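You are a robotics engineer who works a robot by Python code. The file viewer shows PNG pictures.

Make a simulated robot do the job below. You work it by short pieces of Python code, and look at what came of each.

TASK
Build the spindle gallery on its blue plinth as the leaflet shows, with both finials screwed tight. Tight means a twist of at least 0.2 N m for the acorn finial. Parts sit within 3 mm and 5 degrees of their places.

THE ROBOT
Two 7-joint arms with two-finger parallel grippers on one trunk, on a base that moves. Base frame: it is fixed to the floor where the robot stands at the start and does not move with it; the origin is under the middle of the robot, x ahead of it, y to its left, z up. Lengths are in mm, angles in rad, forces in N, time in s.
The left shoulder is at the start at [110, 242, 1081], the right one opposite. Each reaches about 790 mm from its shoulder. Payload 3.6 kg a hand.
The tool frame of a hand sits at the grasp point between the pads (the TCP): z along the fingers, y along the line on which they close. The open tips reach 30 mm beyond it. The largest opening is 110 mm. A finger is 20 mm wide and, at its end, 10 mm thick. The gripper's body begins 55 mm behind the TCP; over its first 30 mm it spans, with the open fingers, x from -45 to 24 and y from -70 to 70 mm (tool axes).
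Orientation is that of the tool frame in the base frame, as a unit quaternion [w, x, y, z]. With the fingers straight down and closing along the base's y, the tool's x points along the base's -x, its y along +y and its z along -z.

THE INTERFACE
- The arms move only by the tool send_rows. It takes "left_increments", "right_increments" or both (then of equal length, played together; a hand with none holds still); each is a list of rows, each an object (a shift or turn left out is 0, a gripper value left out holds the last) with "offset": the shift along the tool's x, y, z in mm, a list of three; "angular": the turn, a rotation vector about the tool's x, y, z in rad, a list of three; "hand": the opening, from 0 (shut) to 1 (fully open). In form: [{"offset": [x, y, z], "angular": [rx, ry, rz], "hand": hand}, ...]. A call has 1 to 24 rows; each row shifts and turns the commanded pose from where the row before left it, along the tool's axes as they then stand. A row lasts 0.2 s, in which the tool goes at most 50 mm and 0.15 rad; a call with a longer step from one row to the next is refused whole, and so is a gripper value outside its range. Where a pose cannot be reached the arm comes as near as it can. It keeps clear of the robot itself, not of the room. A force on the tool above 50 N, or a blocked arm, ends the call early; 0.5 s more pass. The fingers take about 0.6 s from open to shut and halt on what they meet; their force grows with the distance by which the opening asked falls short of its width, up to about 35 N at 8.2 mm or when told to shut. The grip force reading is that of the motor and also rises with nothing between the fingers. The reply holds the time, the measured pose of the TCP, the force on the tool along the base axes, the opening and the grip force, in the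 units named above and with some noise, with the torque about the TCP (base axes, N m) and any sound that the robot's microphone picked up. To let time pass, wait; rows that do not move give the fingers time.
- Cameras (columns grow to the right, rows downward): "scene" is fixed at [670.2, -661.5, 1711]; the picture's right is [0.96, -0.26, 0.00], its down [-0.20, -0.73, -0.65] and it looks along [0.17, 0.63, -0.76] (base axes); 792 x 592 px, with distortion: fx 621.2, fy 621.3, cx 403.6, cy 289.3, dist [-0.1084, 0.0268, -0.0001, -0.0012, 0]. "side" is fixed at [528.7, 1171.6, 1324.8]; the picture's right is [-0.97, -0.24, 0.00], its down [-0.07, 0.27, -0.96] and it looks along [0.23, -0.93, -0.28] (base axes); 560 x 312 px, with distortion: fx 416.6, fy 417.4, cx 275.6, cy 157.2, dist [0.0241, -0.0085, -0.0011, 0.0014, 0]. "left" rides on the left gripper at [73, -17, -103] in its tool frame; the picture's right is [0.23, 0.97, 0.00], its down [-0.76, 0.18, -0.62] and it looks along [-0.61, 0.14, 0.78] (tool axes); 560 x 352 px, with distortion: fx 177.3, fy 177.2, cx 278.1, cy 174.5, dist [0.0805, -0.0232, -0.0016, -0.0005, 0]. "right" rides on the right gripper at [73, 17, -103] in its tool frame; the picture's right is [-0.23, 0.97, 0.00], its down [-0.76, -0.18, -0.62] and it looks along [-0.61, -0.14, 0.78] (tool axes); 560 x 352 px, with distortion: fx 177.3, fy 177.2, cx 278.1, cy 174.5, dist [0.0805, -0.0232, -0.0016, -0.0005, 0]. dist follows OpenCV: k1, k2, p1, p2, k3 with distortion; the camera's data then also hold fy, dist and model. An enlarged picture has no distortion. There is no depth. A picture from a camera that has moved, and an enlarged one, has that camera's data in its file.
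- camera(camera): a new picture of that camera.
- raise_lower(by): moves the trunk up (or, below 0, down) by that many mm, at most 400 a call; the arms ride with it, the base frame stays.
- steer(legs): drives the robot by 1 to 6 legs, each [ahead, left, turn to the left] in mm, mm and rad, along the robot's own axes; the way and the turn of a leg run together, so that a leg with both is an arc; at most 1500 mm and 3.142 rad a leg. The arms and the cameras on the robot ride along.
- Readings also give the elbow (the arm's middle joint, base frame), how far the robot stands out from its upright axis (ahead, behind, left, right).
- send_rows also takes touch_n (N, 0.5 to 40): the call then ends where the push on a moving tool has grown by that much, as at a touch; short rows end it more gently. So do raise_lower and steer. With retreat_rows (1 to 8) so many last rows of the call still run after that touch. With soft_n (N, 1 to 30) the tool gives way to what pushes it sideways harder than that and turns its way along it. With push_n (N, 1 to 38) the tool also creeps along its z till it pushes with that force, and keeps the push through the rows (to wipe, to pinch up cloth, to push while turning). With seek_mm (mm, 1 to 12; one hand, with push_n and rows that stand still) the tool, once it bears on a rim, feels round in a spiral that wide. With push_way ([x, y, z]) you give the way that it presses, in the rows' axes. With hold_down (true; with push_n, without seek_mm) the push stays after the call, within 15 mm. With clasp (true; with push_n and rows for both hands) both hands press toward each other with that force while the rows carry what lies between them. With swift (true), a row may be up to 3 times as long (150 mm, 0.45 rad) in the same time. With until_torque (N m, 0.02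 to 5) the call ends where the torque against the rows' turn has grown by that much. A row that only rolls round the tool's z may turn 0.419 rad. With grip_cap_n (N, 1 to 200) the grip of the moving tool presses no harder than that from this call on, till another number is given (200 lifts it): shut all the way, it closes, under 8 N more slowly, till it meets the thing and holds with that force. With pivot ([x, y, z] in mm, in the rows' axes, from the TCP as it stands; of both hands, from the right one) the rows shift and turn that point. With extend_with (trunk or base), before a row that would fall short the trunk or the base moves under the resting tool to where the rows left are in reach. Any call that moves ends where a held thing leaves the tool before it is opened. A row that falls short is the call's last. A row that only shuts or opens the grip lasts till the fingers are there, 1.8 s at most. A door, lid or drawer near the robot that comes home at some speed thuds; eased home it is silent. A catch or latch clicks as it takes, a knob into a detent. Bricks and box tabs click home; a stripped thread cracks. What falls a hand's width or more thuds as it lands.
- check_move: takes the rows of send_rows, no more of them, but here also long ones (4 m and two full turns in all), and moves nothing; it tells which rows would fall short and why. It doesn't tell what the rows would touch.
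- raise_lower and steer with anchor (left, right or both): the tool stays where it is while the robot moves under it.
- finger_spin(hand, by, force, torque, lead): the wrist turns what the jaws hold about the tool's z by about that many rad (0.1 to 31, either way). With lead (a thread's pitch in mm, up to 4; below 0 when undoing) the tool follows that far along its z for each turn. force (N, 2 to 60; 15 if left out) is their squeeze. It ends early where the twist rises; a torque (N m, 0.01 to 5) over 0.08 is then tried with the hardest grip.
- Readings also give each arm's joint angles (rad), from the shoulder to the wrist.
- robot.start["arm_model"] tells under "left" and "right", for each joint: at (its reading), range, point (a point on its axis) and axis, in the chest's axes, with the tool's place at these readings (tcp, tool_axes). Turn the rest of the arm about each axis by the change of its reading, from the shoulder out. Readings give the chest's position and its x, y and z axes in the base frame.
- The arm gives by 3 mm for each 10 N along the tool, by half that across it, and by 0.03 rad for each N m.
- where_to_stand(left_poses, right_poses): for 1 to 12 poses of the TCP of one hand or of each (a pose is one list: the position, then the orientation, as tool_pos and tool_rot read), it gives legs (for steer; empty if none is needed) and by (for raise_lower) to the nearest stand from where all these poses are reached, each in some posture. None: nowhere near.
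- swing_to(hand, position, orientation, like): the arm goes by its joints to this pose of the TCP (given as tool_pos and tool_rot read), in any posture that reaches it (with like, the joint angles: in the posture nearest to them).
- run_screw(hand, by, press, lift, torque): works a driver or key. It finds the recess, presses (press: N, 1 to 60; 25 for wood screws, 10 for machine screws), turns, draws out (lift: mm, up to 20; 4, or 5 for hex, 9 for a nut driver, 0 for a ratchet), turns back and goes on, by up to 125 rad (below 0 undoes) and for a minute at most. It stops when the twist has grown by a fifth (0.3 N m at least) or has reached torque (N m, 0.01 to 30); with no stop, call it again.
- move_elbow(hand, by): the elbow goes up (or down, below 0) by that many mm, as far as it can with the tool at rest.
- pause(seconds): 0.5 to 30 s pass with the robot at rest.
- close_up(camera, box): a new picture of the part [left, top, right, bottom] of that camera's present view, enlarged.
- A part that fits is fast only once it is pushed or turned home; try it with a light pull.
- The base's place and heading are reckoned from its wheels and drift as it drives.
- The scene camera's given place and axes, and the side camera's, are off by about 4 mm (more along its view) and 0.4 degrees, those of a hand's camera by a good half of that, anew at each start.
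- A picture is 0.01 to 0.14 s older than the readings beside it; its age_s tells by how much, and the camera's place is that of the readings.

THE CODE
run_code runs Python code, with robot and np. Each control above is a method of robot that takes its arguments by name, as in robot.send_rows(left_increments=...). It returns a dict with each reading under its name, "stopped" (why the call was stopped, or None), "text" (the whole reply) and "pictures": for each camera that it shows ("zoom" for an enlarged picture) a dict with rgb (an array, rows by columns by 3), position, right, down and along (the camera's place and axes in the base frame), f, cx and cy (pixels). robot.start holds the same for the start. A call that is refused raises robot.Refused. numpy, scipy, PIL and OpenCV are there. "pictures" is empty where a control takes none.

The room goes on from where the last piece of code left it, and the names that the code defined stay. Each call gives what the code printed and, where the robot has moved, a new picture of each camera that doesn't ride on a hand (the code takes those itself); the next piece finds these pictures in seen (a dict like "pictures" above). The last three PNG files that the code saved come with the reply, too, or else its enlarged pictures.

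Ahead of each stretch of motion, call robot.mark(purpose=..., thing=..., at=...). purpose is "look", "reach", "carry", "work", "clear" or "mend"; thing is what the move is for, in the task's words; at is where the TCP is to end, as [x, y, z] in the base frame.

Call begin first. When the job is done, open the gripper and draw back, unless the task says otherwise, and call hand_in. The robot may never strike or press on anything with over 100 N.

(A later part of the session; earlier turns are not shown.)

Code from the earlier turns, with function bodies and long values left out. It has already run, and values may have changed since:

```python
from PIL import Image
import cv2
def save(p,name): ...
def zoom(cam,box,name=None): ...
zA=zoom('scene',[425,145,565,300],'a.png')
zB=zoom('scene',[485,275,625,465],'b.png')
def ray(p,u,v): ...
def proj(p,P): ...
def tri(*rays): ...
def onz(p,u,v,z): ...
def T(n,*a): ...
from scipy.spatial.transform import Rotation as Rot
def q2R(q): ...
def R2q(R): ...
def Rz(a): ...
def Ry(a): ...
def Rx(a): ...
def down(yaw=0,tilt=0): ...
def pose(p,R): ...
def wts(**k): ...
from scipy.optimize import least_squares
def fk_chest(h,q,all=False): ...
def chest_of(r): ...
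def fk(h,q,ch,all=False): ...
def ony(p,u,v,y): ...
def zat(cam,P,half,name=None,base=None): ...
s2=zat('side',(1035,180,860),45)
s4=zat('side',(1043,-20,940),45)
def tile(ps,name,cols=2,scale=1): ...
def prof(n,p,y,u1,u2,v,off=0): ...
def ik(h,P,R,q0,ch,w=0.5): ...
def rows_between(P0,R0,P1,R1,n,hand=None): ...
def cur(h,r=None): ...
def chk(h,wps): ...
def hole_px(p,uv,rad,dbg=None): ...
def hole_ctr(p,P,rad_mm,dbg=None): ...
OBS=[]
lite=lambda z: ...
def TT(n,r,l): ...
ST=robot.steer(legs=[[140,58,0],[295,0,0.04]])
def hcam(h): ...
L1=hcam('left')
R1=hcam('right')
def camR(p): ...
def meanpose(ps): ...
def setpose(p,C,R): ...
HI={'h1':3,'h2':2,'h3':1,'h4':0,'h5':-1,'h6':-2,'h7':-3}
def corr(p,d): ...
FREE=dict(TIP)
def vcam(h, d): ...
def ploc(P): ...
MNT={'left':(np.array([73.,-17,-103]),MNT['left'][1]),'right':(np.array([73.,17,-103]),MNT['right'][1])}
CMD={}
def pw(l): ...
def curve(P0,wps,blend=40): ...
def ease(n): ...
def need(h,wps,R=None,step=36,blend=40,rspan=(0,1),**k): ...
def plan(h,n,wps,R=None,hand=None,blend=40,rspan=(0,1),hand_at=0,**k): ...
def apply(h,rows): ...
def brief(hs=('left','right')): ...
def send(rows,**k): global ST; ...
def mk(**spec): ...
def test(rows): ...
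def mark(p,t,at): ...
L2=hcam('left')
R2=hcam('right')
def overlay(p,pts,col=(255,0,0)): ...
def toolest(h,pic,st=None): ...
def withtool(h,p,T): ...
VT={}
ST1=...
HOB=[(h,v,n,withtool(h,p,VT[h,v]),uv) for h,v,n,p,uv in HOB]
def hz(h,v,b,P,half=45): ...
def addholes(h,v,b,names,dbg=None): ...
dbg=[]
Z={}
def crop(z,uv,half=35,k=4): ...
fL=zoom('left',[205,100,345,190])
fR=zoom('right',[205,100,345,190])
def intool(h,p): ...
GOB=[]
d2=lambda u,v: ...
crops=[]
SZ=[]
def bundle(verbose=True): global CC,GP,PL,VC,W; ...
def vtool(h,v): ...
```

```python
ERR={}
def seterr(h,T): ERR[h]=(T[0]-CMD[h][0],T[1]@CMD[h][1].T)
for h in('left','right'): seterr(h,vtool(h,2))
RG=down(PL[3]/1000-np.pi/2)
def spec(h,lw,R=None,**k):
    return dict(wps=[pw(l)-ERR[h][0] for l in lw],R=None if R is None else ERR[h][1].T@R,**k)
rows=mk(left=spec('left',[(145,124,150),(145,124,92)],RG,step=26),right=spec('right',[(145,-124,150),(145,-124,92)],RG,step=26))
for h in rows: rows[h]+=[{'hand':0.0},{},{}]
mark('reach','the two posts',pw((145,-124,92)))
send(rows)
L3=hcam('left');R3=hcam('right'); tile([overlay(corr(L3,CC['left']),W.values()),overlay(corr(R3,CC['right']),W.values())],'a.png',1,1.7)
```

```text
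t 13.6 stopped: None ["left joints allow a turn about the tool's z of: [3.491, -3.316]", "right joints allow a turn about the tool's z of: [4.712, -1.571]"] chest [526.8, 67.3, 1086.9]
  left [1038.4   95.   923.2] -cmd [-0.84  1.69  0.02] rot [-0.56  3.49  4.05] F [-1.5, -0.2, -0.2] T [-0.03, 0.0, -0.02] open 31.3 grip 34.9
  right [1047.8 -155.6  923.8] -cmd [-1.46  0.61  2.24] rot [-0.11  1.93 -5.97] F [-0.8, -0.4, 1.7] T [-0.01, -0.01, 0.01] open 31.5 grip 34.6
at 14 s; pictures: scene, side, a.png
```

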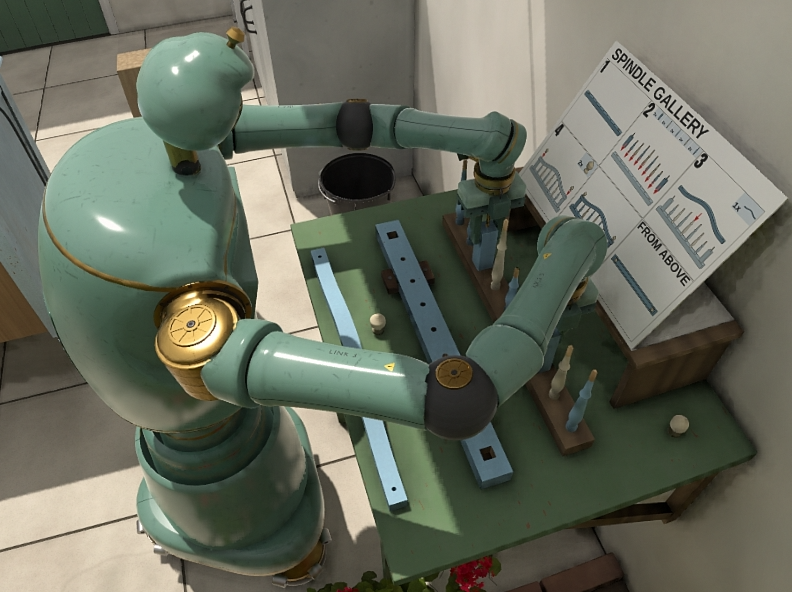

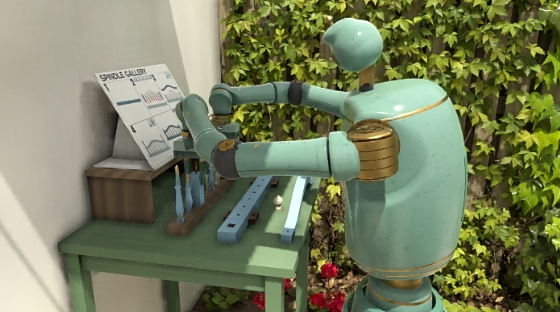

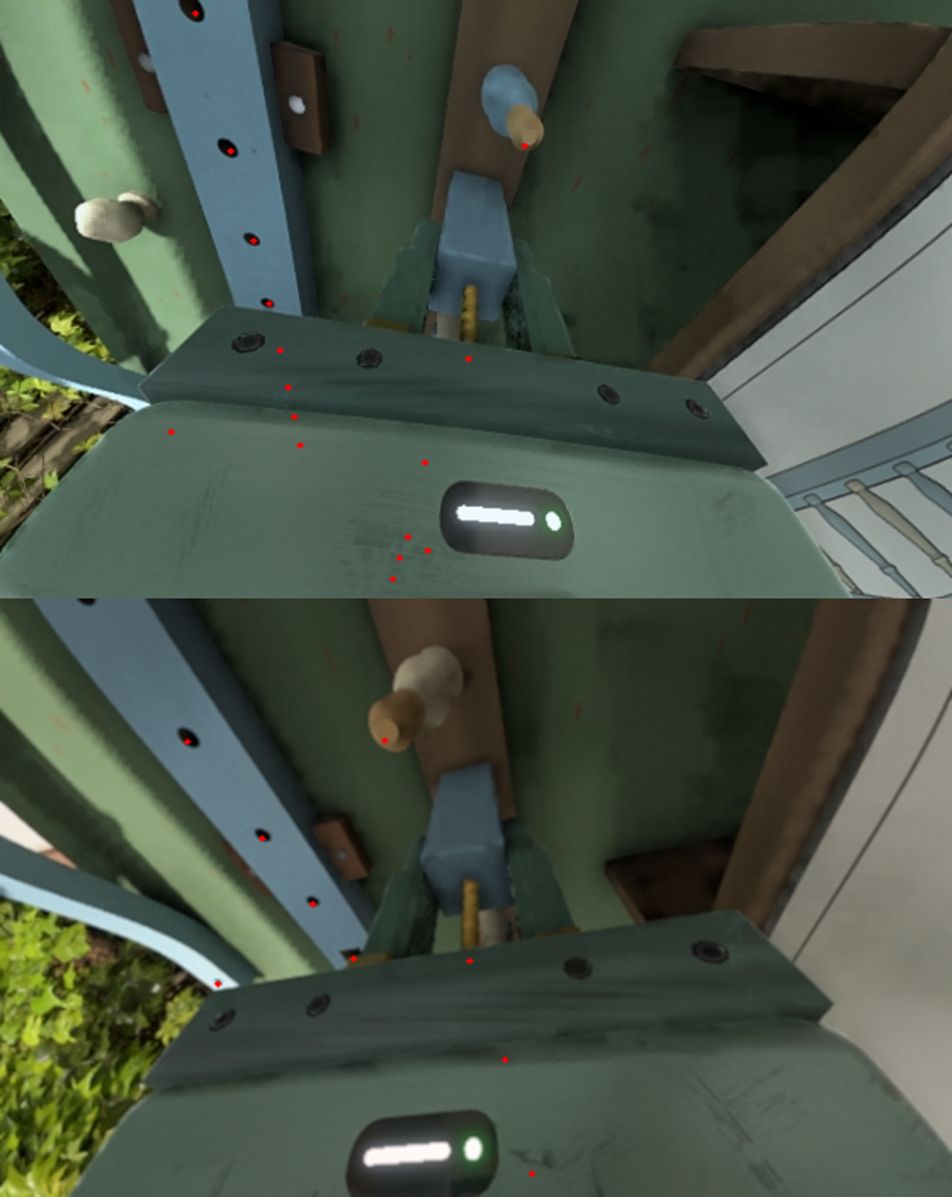

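```python
HOLES=['sqL','h1','h2','h3','h4','h5','h6','h7','sqR']; FILLED=set(); NV=[2]; PIC={}; TNOW={}
def truecam(h,p,T=None): return corr(withtool(h,p,T or TNOW[h]),CC[h])
def locate(h,names=None,dbg=None,extra=None):
    NV[0]+=1; v=NV[0]; b=hcam(h); PIC[h]=b; VT[h,v]=T0=toolest(h,b); ob=[]
    for n in (names or [n for n in HOLES if n not in FILLED]):
        bc=truecam(h,b,T0); d=W[n]-bc['position']
        if d@bc['along']<0.4*np.linalg.norm(d): continue
        u,w=proj(bc,W[n]); dt=T0[1].T@d
        if not(6<u<554 and 6<w<340) or -dt[0]/dt[2]>1.02: continue
        z=hz(h,v,b,W[n]); r=hole_ctr(corr(z,CC[h]),W[n],24 if n.startswith('sq') else 13,dbg)
        if r is None: continue
        size=np.sqrt(r[2]) if n.startswith('sq') else 2*np.sqrt(r[2]/np.pi)
        if abs(size/(20.5 if n[0]=='s' else 7 if n[0]=='r' else 10.3)-1)<0.025 and np.linalg.norm(r[1]-W[n])<6: ob.append((h,v,n,lite(z),r[0]))
    HOB.extend(ob); pts=[(corr(p,CC[h]),p,W[n],uv,0.4) for _,_,n,p,uv in ob]
    if extra: pts+=extra(h,v,b)
    def f(d): return np.concatenate([(proj(corr(p,CC[h]+vcam(h,d)),P)-uv)/sg for _,p,P,uv,sg in pts]+[d/np.array([.6,.6,.6,2,2,2])])
    s=least_squares(f,np.zeros(6),loss='soft_l1',f_scale=2); VC[h,v]=s.x; TNOW[h]=vtool(h,v); P,R=TNOW[h]
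    print(h,'view',v,[o[2] for o in ob],'res max %.1f'%(np.abs(s.fun[:-6]).max() if pts else 0),'corr',s.x,'\n   local',ploc(P),'-cmd',P-CMD[h][0],'rot',1000*Rot.from_matrix(R@RG.T).as_rotvec())
    return TNOW[h]
FOOT={};AX={}
def setheld(h,y,z=-10):
    P,R=TNOW[h]; FOOT[h]=R.T@(pw((145,y,z))-P); AX[h]=R.T@np.array([0,0,1.]); print('   foot in tool',FOOT[h],'axis',1000*AX[h][:2])
locate('left');setheld('left',123.9);locate('right');setheld('right',-123.9)
G3={h:zat(h,pw((145,124 if h=='left' else -124,50)),75,base=PIC[h]) for h in ('left','right')}
tile(list(G3.values()),'a.png',1,2)
SC=lambda p:corr(p,CC['scene']); SI=lambda p:corr(p,CC['side'])
print(ploc(T('rack corner',(SC(zA),197,268),(SI(s2),531/2,(1180-624)/2))),ploc(T('rack corner',(SC(zB),427,534),(SI(s4),964/2,(1004-624)/2))))
```

```text
left view 3 ['h2', 'h3', 'h4'] res max 0.6 corr [-1.75 -0.52  0.54 -0.28 -0.15  1.34] 
   local [144.65 125.53  92.84] -cmd [-1.73  0.11  0.33] rot [-4.4   5.7   0.44]
   foot in tool [ -1.2    0.95 102.85] axis [-4.18 -5.86]
right view 4 ['h5', 'h6', 'h7'] res max 0.4 corr [-1.   -0.66 -0.33  1.13 -0.04 -2.05] 
   local [ 144.68 -124.9    92.66] -cmd [-2.06 -0.61  1.76] rot [ 2.98 -2.93 -2.48]
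   foot in tool [  0.71   0.01 102.66] axis [2.87 3.04]
rack corner [1005.99  246.78  826.57] [0.5 0.5]
rack corner [1027.69 -312.53  826.05] [0.2 0.2]
[119.07 279.99  -4.1 ] [ 119.18 -279.74   -4.61]
at 14 s; pictures: a.png
```

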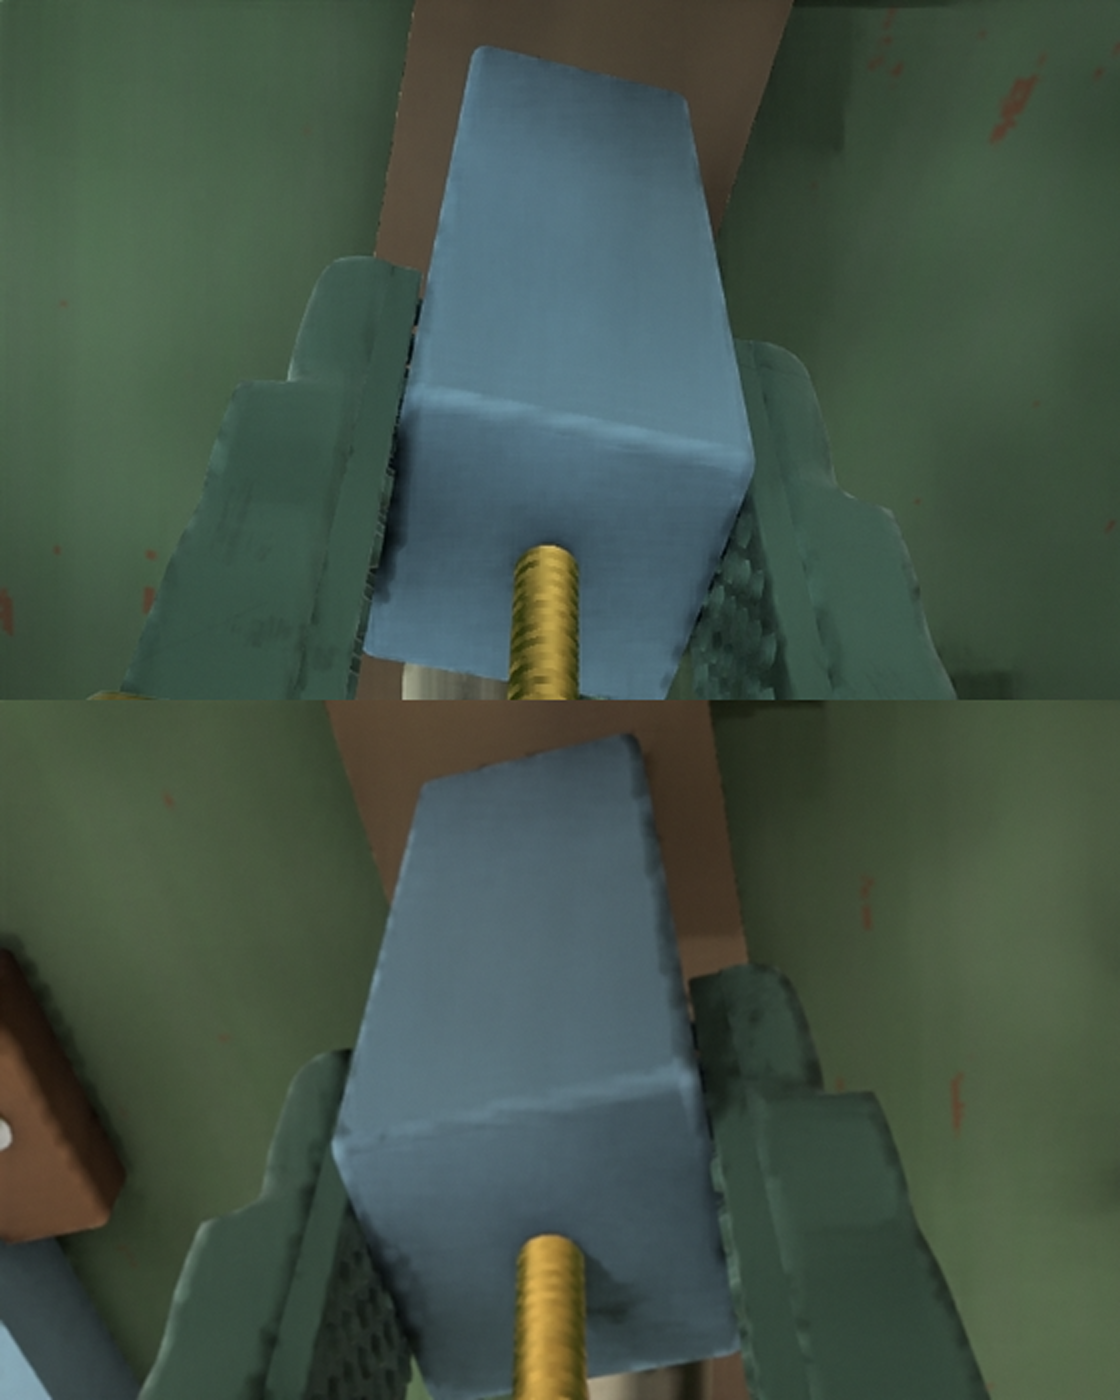

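```python
setheld('left',123.9,-4);setheld('right',-123.9,-4)
for h in('left','right'): seterr(h,TNOW[h])
mark('carry','the two posts',pw((0,-250,96)))
up=lambda h,d:CMD[h][0]+[0,0,d]
send({h:plan(h,4,[up(h,26)]) for h in('left','right')},touch_n=14)
if ST['stopped'] is None:
    rows=mk(left=spec('left',[(144.7,125.5,140),(100,135,140),(0,251.2,140),(0,251.2,128)],RG,blend=[20,30,12]),right=spec('right',[(144.7,-124.9,140),(100,-135,140),(0,-250.7,140),(0,-250.7,128)],RG,blend=[20,30,12]))
    t=test(rows);print(t)
    if t.startswith('every'):
        send(rows); locate('left');locate('right')
        G4={h:zat(h,W['sqL' if h=='left' else 'sqR']+[0,0,15],50,base=PIC[h]) for h in ('left','right')}
        tile(list(G4.values()),'a.png',1,1.6)
        a=zat('scene',W['sqR']+[-5,0,15],50);b=zat('scene',W['sqL']+[-5,0,15],50);c=zat('side',W['sqL']+[5,0,15],35); tile([a,b,c],'b.png',2); FX=(a,b,c)
```

```text
foot in tool [-1.23  0.92 96.85] axis [-4.18 -5.86]
   foot in tool [ 0.72  0.02 96.66] axis [2.87 3.04]
t 15.1 stopped: None ["left joints allow a turn about the tool's z of: [3.491, -3.316]", "right joints allow a turn about the tool's z of: [4.887, -1.571]"] chest [526.9, 67.3, 1086.9]
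  left [1037.8   92.9  948.5] -cmd [-1.44 -0.41 -0.68] rot [-0.56  3.49  4.05] F [-1.5, -0.7, -1.5] T [-0.02, 0.0, -0.01] open 31.3 grip 35.1
  right [1048.2 -155.8  950.8] -cmd [-1.06  0.41  3.24] rot [-0.11  1.93 -5.97] F [-0.1, 0.2, -0.5] T [-0.01, -0.01, 0.07] open 31.5 grip 34.7
every row is in reach
t 17.3 stopped: None ["left joints allow a turn about the tool's z of: [4.014, -3.316]", "right joints allow a turn about the tool's z of: [4.712, -1.396]"] chest [526.9, 67.2, 1087.0]
  left [888.8 212.9 958.6] -cmd [-1.05 -0.4   0.27] rot [-0.53 -0.63  4.5 ] F [-0.9, 0.2, -0.9] T [0.0, 0.01, 0.02] open 31.3 grip 35.0
  right [ 907.7 -287.6  958.8] -cmd [-1.84 -0.1   1.9 ] rot [-1.53  5.98  2.86] F [0.2, 0.3, -1.0] T [0.0, 0.0, 0.0] open 31.5 grip 35.2
left view 5 [] res max 0.0 corr [0. 0. 0. 0. 0. 0.] 
   local [  0.64 251.19 128.09] -cmd [-1.09  0.13  0.41] rot [ 1.2  -3.66  1.93]
right view 6 ['h7'] res max 0.1 corr [-0.44 -0.34 -0.02  0.46 -0.55 -0.26] 
   local [  -0.4  -250.26  128.05] -cmd [-2.47 -0.19  1.81] rot [-0.81  4.21  6.26]
at 17 s; pictures: scene, side, a.png, b.png
```

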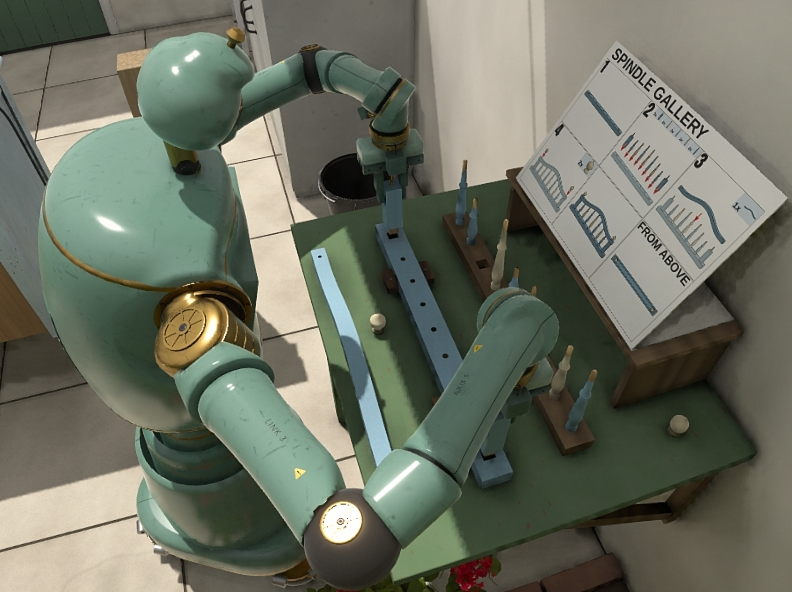

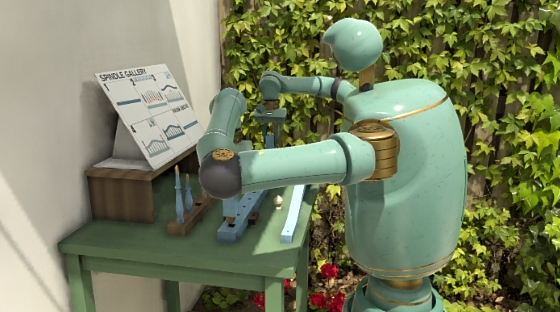

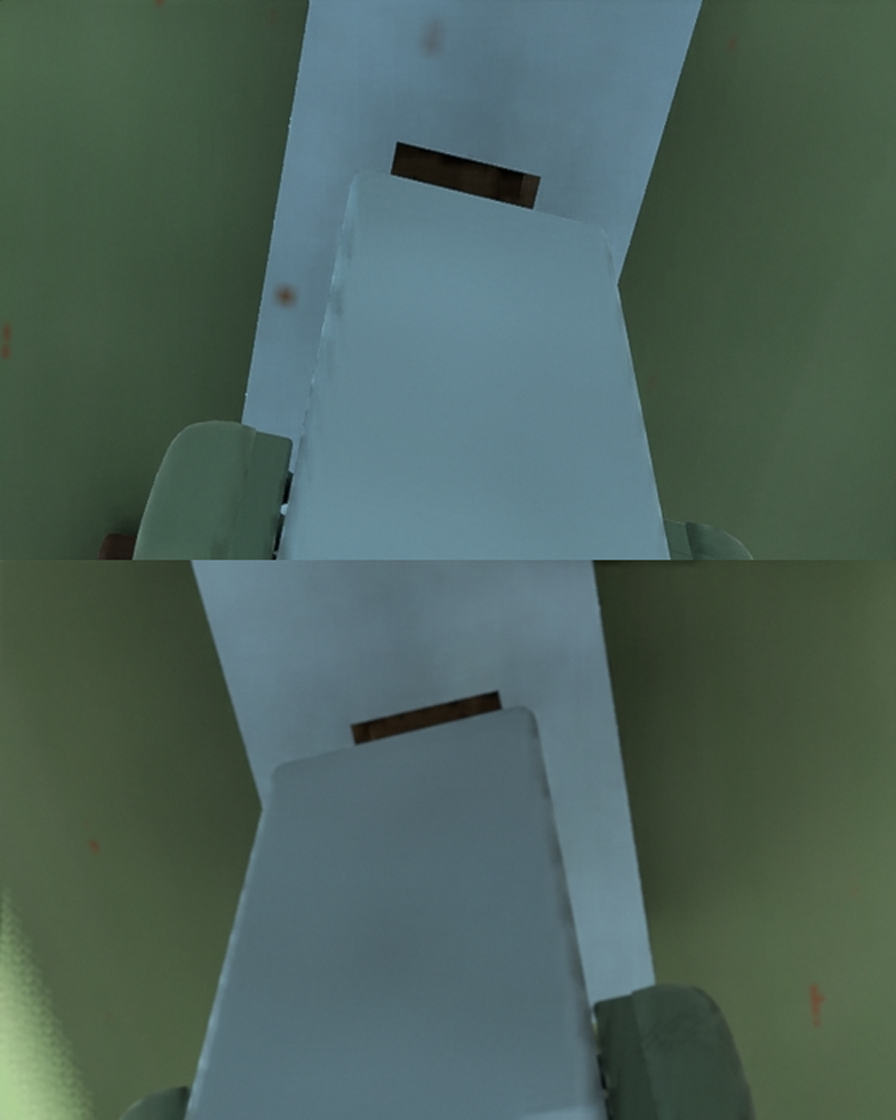

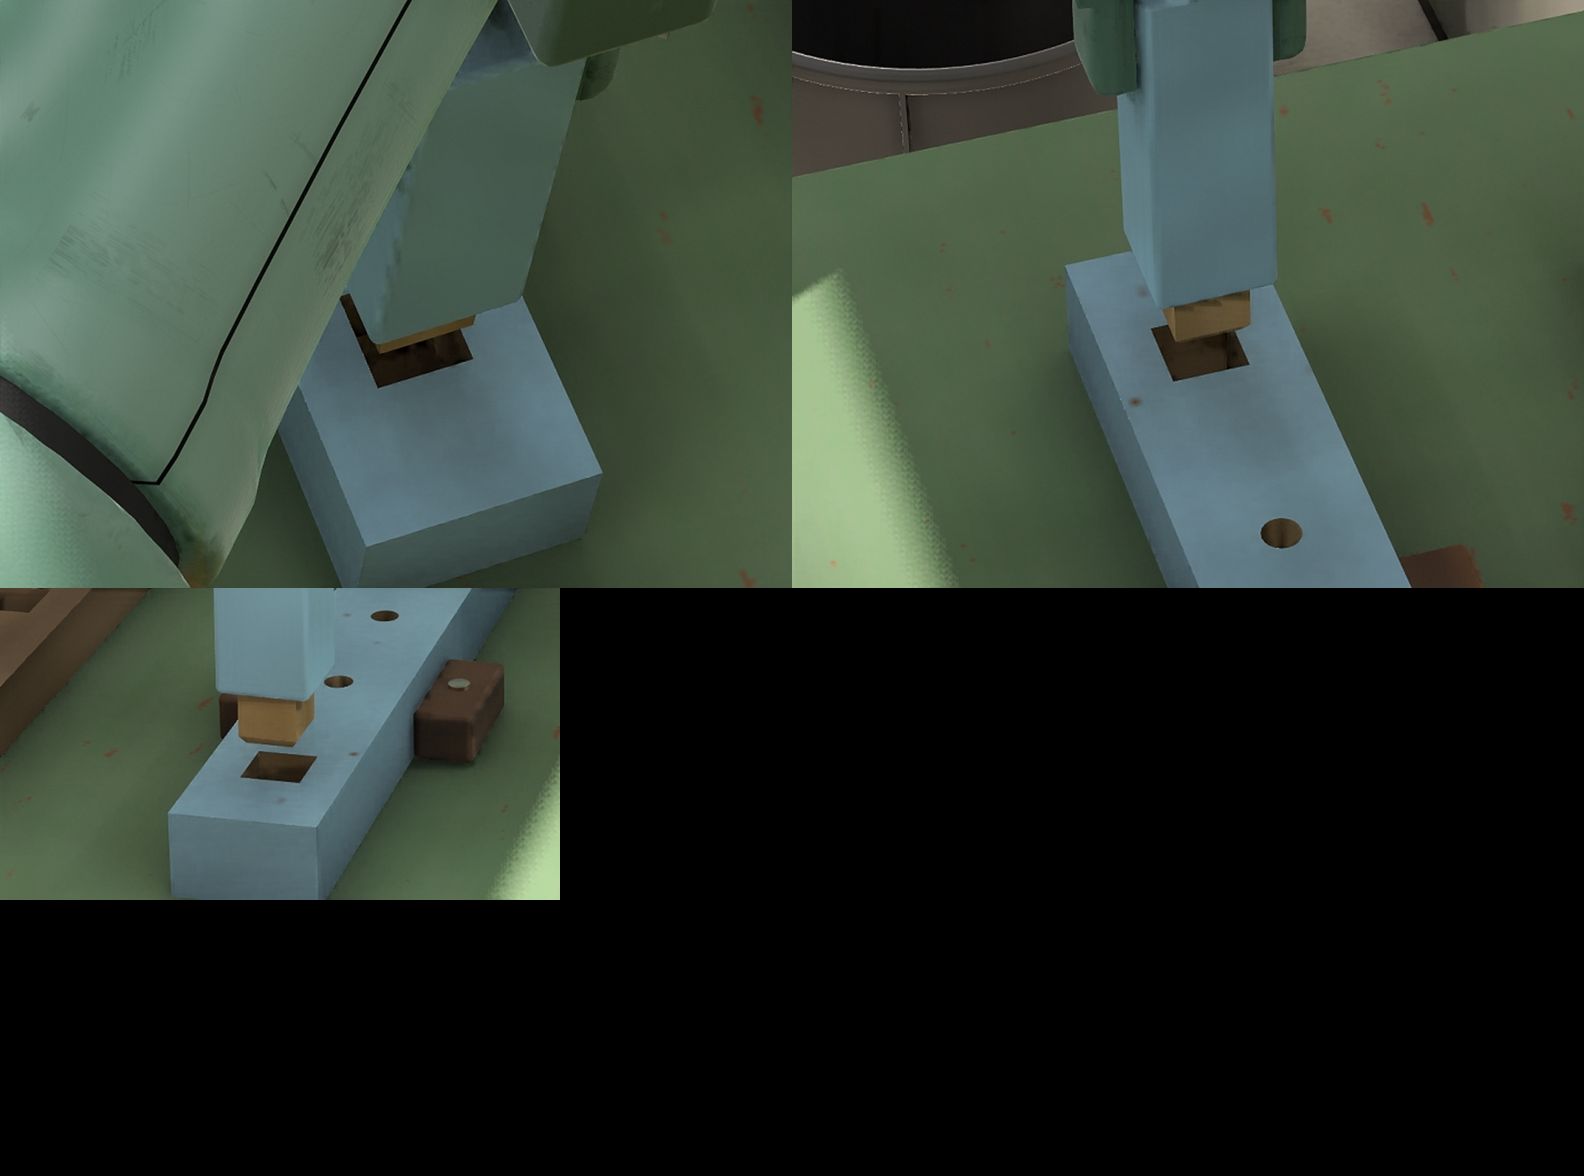

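```python
ds=lambda u,v,s:(np.array([u,v])+.5)/s-.5
for h,m,p,o in (('left',[(397,142),(541,176)],[(355,168),(610,226)],0),('right',[(351,725),(499,690)],[(272,765),(535,703)],560)):
    z=truecam(h,G4[h]); P,R=TNOW[h]; F=P+R@FOOT[h]
    print(h,'foot',ploc(F),'mortise',[ploc(onz(z,*ds(u,v-o,1.6),PL[2])) for u,v in m],'post',[ploc(onz(z,*ds(u,v-o,1.6),F[2])) for u,v in p])
a,b,c=FX
def only(p,u,v,y):
    o,d=ray(p,u,v); o=ploc(o); d=Rz(PL[3]/1000).T@d; return o+d*(y-o[1])/d[1]
print('side tenon',only(SI(c),239,736-588,260),only(SI(c),298,740-588,260),only(SI(c),246,743-588,258),'shoulder',only(SI(c),260,697-588,266))
print('scene L tenon',only(SC(b),1177-792,341,240),only(SC(b),1250-792,325,240))
print('scene R tenon',only(SC(a),380,353,-260),only(SC(a),473,324,-260))
```

```text
left foot [  1.92 250.07  31.24] mortise [array([ -9.07, 261.33,   0.  ]), array([ 11.45, 261.52,   0.  ])] post [array([-14.36, 265.7 ,  31.24]), array([ 17.55, 266.16,  31.24])]
right foot [  -0.78 -249.6    31.38] mortise [array([ -10.08, -239.93,    0.  ]), array([  10.45, -239.87,    0.  ])] post [array([ -16.72, -233.95,   31.38]), array([  15.12, -233.82,   31.38])]
side tenon [ 10.08 260.    14.73] [-10.23 260.    15.25] [  8.42 258.    11.44] shoulder [  0.37 266.    32.34]
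scene L tenon [ -8.81 240.    13.57] [ 10.67 240.    13.54]
scene R tenon [ -11.27 -260.     15.4 ] [   8.44 -260.     15.73]
at 17 s; pictures: none, as the robot has not moved
```

```python
def dl(h,d): return CMD[h][0]+Rz(PL[3]/1000)@np.array(d,float)
mark('carry','the two posts',pw((0,-250,96)))
send({'left':plan('left',6,[dl('left',(-.4,1.25,-6)),dl('left',(-.4,1.25,-34))],blend=2),'right':plan('right',6,[dl('right',(1.1,-.3,-6)),dl('right',(1.1,-.3,-34))],blend=2)},touch_n=15)
a=zat('scene',W['sqR']+[-5,0,15],50);b=zat('scene',W['sqL']+[-5,0,15],50);c=zat('side',W['sqL']+[5,0,15],35); tile([a,b,c],'b.png',2,0.75); FX=(a,b,c)
```

```text
t 19.1 stopped: None ["left joints allow a turn about the tool's z of: [4.014, -3.316]", "right joints allow a turn about the tool's z of: [4.538, -1.571]"] chest [525.5, 67.9, 1086.8]
  left [887.  214.2 926.7] -cmd [-2.4  -0.33  2.37] rot [-3.26 -6.34  4.48] F [1.1, 0.5, 5.6] T [-0.05, -0.06, -0.03] open 31.3 grip 34.7
  right [ 908.1 -287.5  926.9] -cmd [-2.55  0.26  4.  ] rot [-0.09  4.6   2.86] F [-1.5, -1.0, 6.3] T [0.0, 0.02, -0.04] open 31.5 grip 34.6
at 19 s; pictures: scene, side, b.png
```

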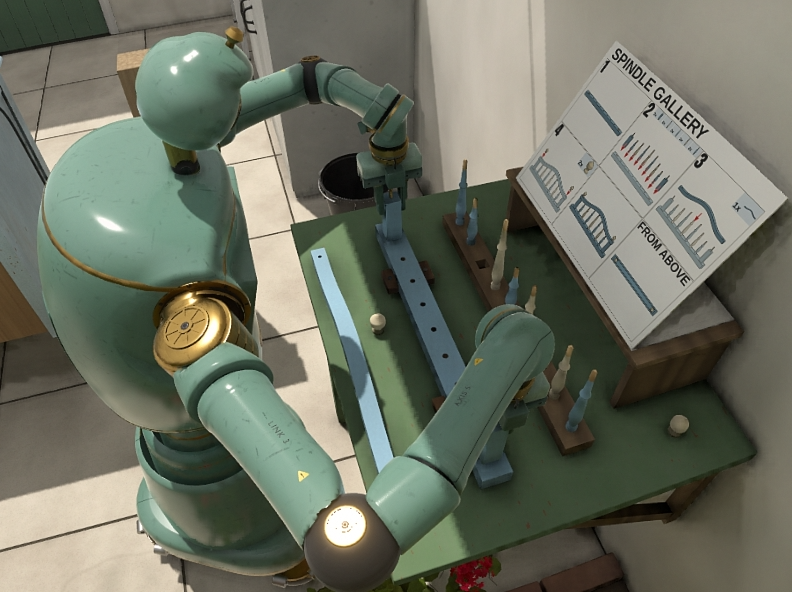

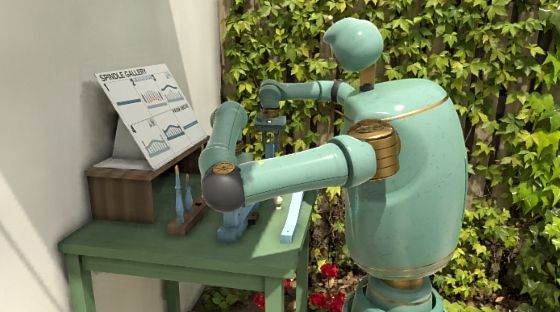

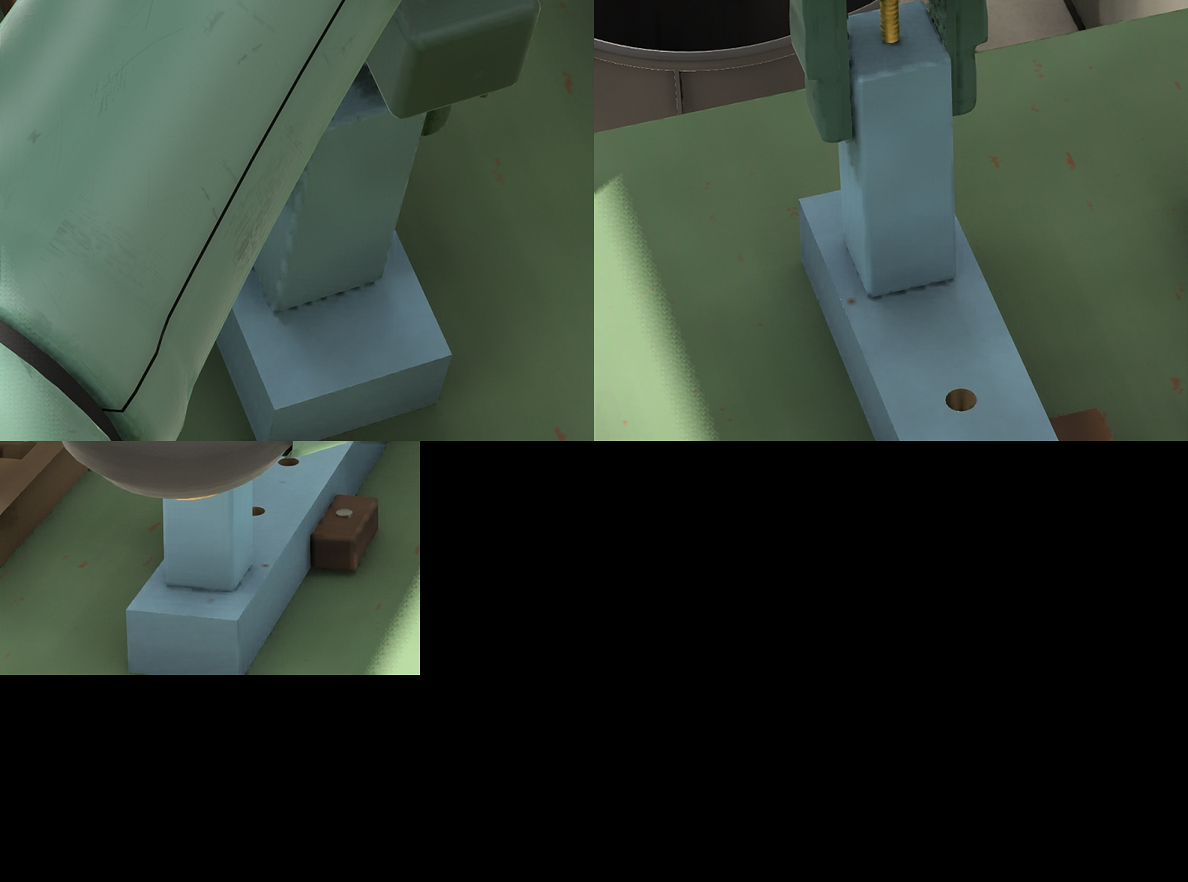

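```python
print('shoulder',only(SI(FX[2]),266.7,196,266))
mark('work','the two posts',pw((0,-250,96)))
send({h:[{'offset':[0,0,2.5]},{'offset':[0,0,2.5]},{},{},{}] for h in('left','right')})
send({h:[{'offset':[0,0,-5]},{'offset':[0,0,-3.7]},{},{},{}] for h in('left','right')})
c2=zat('side',W['sqL']+[5,0,15],35); tile([FX[2],c2],'a.png',1,2)
```

```text
shoulder [ -0.96 266.     1.3 ]
t 20.2 stopped: None ["left joints allow a turn about the tool's z of: [4.014, -3.316]", "right joints allow a turn about the tool's z of: [4.538, -1.571]"] chest [523.8, 68.6, 1087.2]
  left [887.1 214.3 926.5] -cmd [-2.32 -0.24  7.17] rot [-6.03 -9.21  1.65] F [2.9, 0.4, 18.1] T [-0.03, -0.01, 0.01] open 31.3 grip 34.8
  right [ 907.6 -287.6  926.8] -cmd [-3.06  0.16  8.9 ] rot [ 2.86 -1.    1.48] F [-0.8, -2.2, 18.3] T [0.02, 0.16, 0.02] open 31.5 grip 35.0
t 21.4 stopped: None ["left joints allow a turn about the tool's z of: [4.014, -3.316]", "right joints allow a turn about the tool's z of: [4.887, -1.571]"] chest [527.3, 68.0, 1085.8]
  left [887.2 213.6 929.7] -cmd [-2.19 -0.93  1.67] rot [-1.92 -2.07  1.66] F [-0.3, -1.2, -0.9] T [-0.05, 0.01, 0.02] open 31.3 grip 34.5
  right [ 909.3 -287.4  928.4] -cmd [-1.34  0.36  1.8 ] rot [-0.03  1.77  2.86] F [0.1, -0.3, -0.3] T [-0.01, 0.02, -0.01] open 31.5 grip 35.1
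at 21 s; pictures: scene, side, a.png
```

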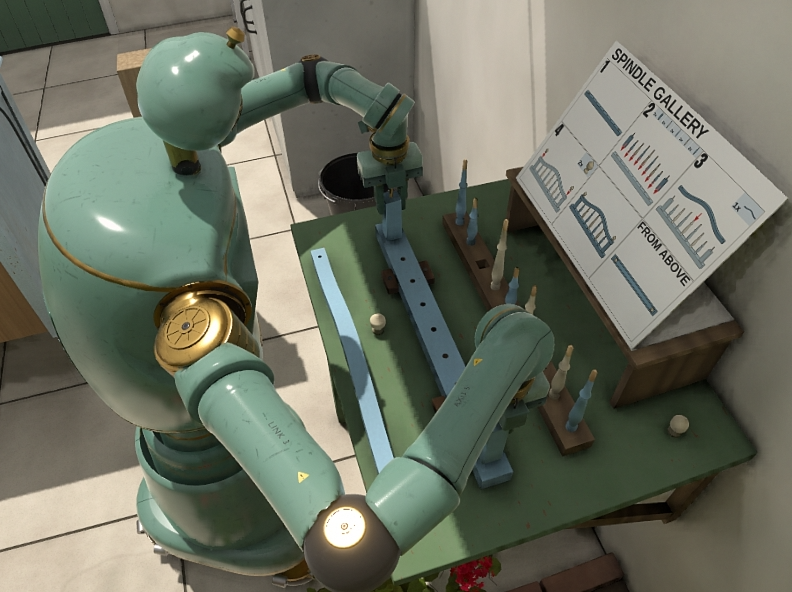

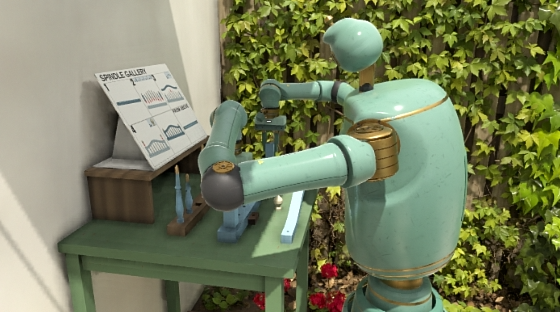

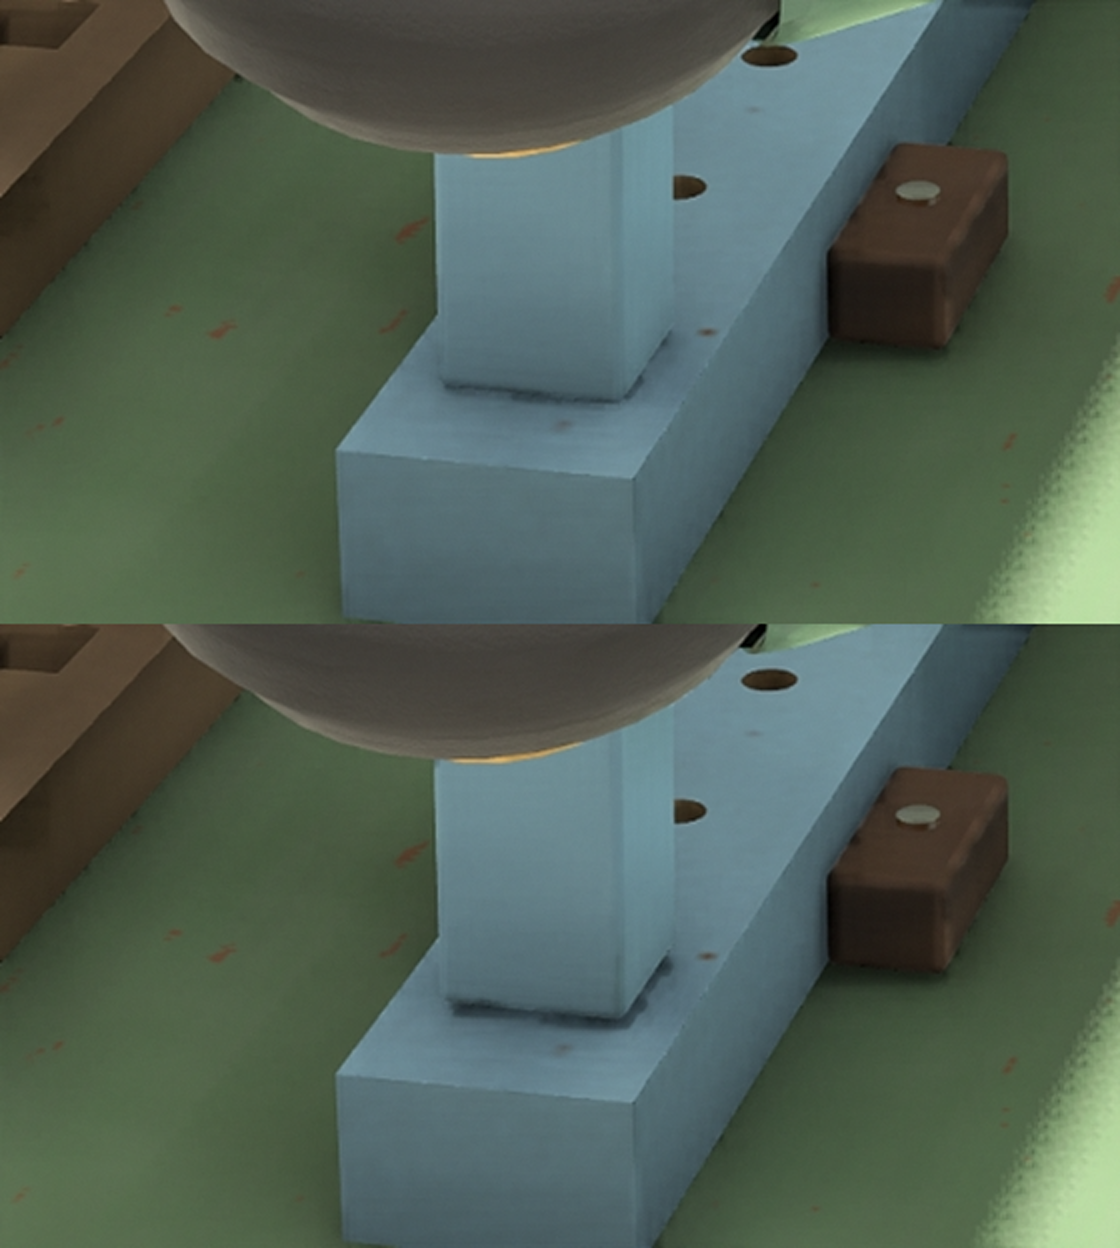

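```python
P,R=cur('left'); z=zat('scene',P+[-5,0,45],45)
Image.fromarray(overlay(SC(z),[P+R@np.array([0,0,-k]) for k in (0,40,48,55)])).save('a.png')
locate('right'); Rv=PIC['right']; locate('left'); Lv=PIC['left']
z=zat('side',P+[5,0,70],60); Image.fromarray(cv2.resize(overlay(SI(z),[P+R@np.array([0,0,-k]) for k in (0,40,48,55)]),None,fx=2,fy=2)).save('b.png')
```

```text
right view 7 ['h7'] res max 0.1 corr [-0.48 -0.36 -0.03  0.36 -0.44 -0.28] 
   local [   0.38 -250.94   97.3 ] -cmd [-2.78 -0.58  1.36] rot [0.4  0.21 5.26]
left view 8 ['h2'] res max 0.1 corr [-0.3   0.3  -0.33 -0.32 -0.8  -0.42] 
   local [ -0.69 251.74  98.89] -cmd [-1.98 -0.6   1.52] rot [-0.72 -4.88 -0.15]
at 21 s; pictures: a.png, b.png
```

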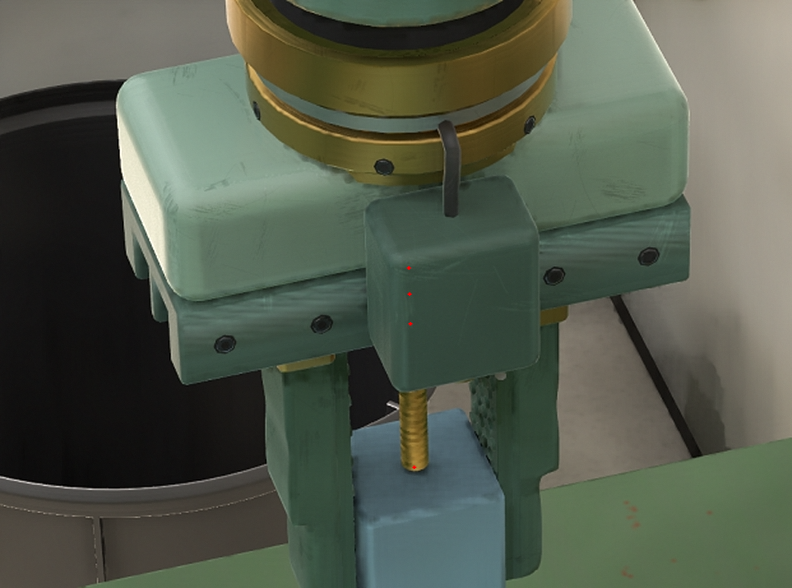

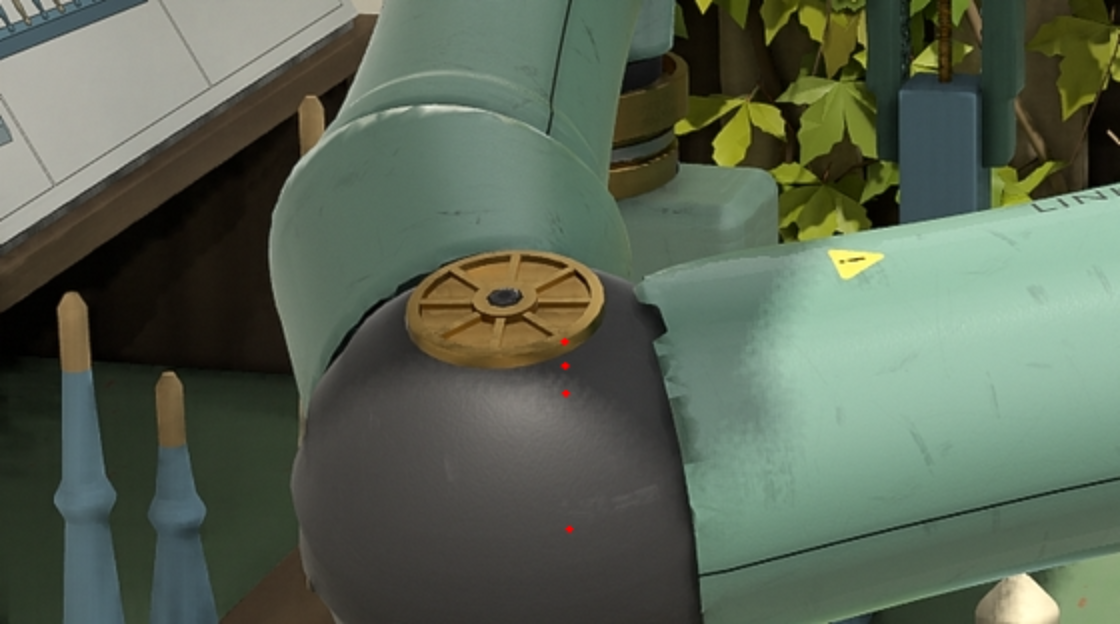

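```python
FILLED|={'sqL','sqR'}
ERR['left']=(np.array([-1.6,-.3,.5]),RG@CMD['left'][1].T); ERR['right']=(np.array([-2.1,-.3,1.6]),RG@CMD['right'][1].T)
mark('work','the two posts',pw((0,-250,96)))
send({h:[{'offset':[0,0,3.0]},{}] for h in('left','right')})
mark('clear','the two posts',pw((0,-250,96)))
send({h:[{'hand':46/110}] for h in('left','right')})
rows=mk(left=spec('left',[(0,251,215),(145,248,215),(145,247.9,111)],blend=[42,25]),right=spec('right',[(0,-251,215),(145,62,222),(145,61.8,121)],blend=[45,30],step=42))
t=test(rows);print(len(rows['left']),t)
if t.startswith('every'):
    mark('reach','tallest cream spindle and tall blue spindle',pw((145,62,121)))
    send(rows); locate('left');locate('right')
    tile([overlay(truecam(h,PIC[h]),W.values()) for h in('left','right')],'a.png',1,1.7)
```

```text
t 21.8 stopped: None ["left joints allow a turn about the tool's z of: [4.014, -3.316]", "right joints allow a turn about the tool's z of: [4.538, -1.571]"] chest [526.5, 67.7, 1086.9]
  left [887.3 213.8 927.5] -cmd [-2.1  -0.73  2.47] rot [-3.26 -6.34  4.48] F [1.3, -0.1, 2.1] T [-0.07, -0.1, 0.02] open 31.3 grip 35.1
  right [ 908.4 -287.5  926.6] -cmd [-2.25  0.26  3.  ] rot [-1.41  0.33  2.86] F [0.4, -1.0, 2.6] T [-0.01, -0.02, -0.01] open 31.5 grip 35.7
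t 22.5 stopped: None ["left joints allow a turn about the tool's z of: [4.014, -3.316]", "right joints allow a turn about the tool's z of: [4.538, -1.571]"] chest [526.9, 67.6, 1086.7]
  left [887.5 215.9 925.4] -cmd [-1.9   1.37  0.37] rot [-2.02  3.58  4.5 ] F [-0.5, 0.6, -0.4] T [0.04, 0.0, -0.02] open 46.8 grip 0.1
  right [ 908.3 -288.2  925.4] -cmd [-2.35 -0.44  1.8 ] rot [-1.41  0.33  2.86] F [0.3, 0.8, -0.1] T [0.01, -0.04, -0.02] open 46.4 grip 0.0
15 every row is in reach
t 25.9 stopped: None ["left joints allow a turn about the tool's z of: [3.491, -3.491]", "right joints allow a turn about the tool's z of: [4.538, -1.745]"] chest [527.6, 66.9, 1086.2]
  left [1033.7  216.7  941.4] -cmd [-1.04  0.69  0.24] rot [-2.02  3.58  4.5 ] F [0.8, 0.3, 0.5] T [0.02, 0.02, 0.04] open 46.8 grip 0.1
  right [1041.2   30.6  952. ] -cmd [-1.22  0.55  1.94] rot [-1.41  0.33  2.86] F [-0.8, 0.9, -0.2] T [-0.04, -0.02, 0.0] open 46.4 grip 0.0
left view 9 ['h1', 'h2'] res max 0.7 corr [-0.38 -0.04  0.29 -0.41  0.37  0.49] 
   local [144.88 248.05 110.75] -cmd [-1.73 -0.16  0.25] rot [2.   0.63 0.67]
right view 10 ['h2', 'h3', 'h4'] res max 0.3 corr [-0.23  0.09  0.07 -0.23  0.1  -0.53] 
   local [144.97  62.38 120.59] -cmd [-2.15  0.28  1.19] rot [-0.29 -1.98  5.85]
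at 26 s; pictures: scene, side, a.png
```

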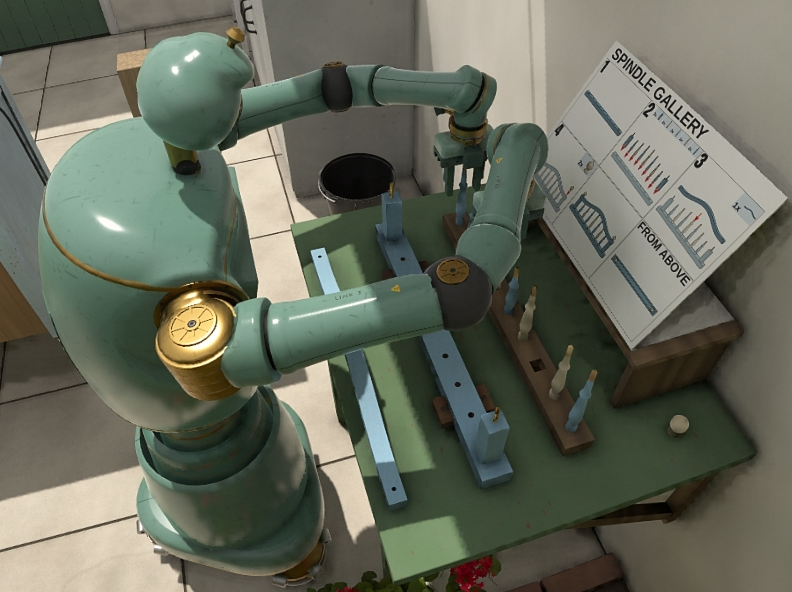

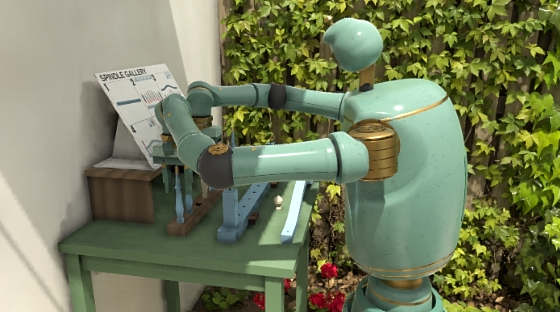

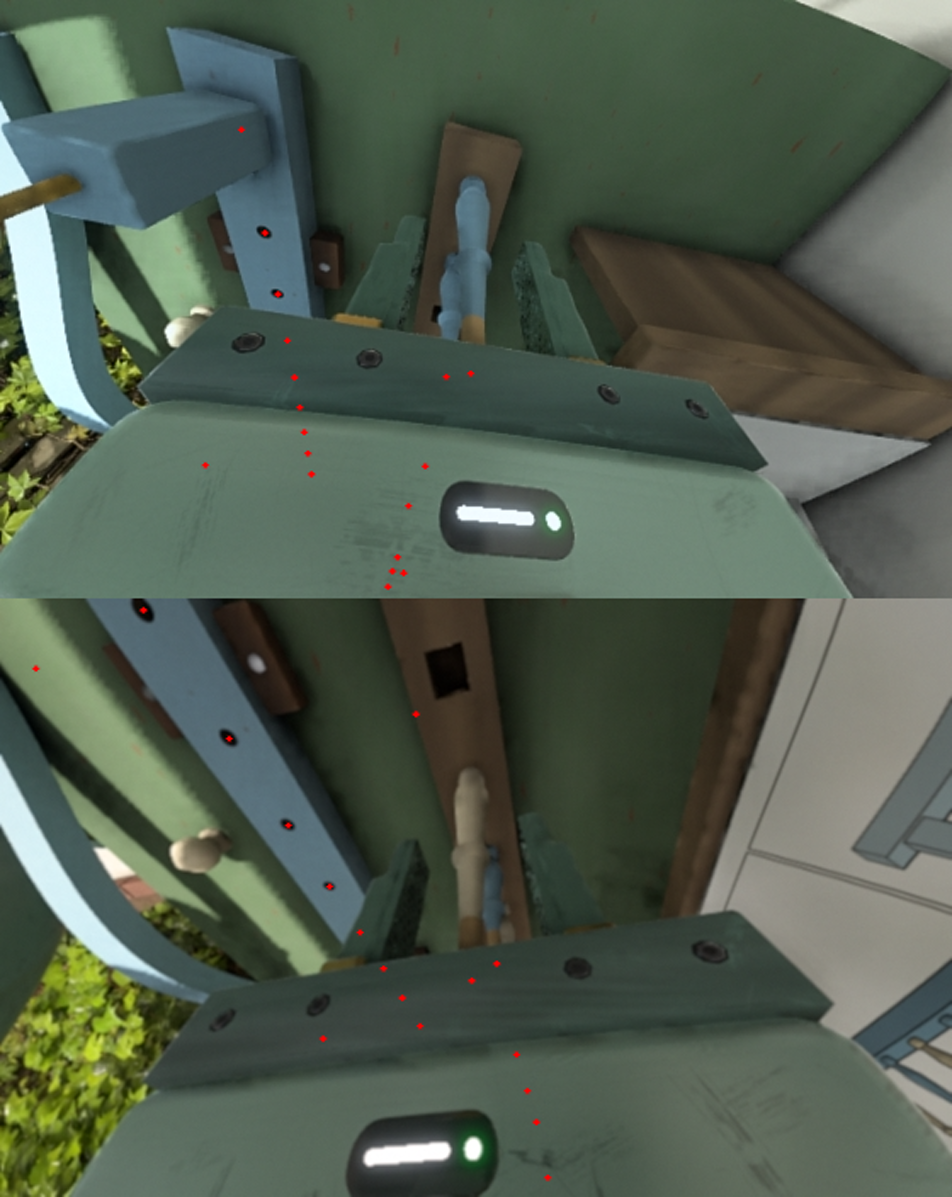

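```python
HBOX=[228,90,328,166]
def held(h): return zoom(h,HBOX)
setheld('left',247.9,-4);setheld('right',61.8,-4)
H0={h:held(h) for h in('left','right')}
mark('reach','tallest cream spindle and tall blue spindle',pw((145,62,121)))
send({h:[{'hand':0.0},{}] for h in('left','right')})
H1={h:held(h) for h in('left','right')}
tile([H0['left'],H1['left'],H0['right'],H1['right']],'a.png',2,1.3)
z=zat('side',pw((150,248,70)),60); tile([z],'b.png',1,2)
```

```text
foot in tool [ -0.38   0.18 114.75] axis [ 2.03 -0.55]
   foot in tool [ -0.53  -0.22 124.59] axis [-0.38  1.97]
t 26.7 stopped: None ["left joints allow a turn about the tool's z of: [3.491, -3.491]", "right joints allow a turn about the tool's z of: [4.538, -1.745]"] chest [527.7, 66.9, 1086.2]
  left [1034.   216.3  941.9] -cmd [-0.74  0.29  0.74] rot [-0.63  5.02  4.5 ] F [-0.2, -0.1, 0.9] T [-0.05, -0.03, 0.01] open 15.4 grip 34.7
  right [1041.4   30.9  952.4] -cmd [-1.02  0.85  2.34] rot [-0.03  1.77  2.86] F [0.7, 0.1, 0.2] T [-0.01, 0.04, 0.01] open 15.4 grip 34.7
at 27 s; pictures: scene, side, a.png, b.png
```

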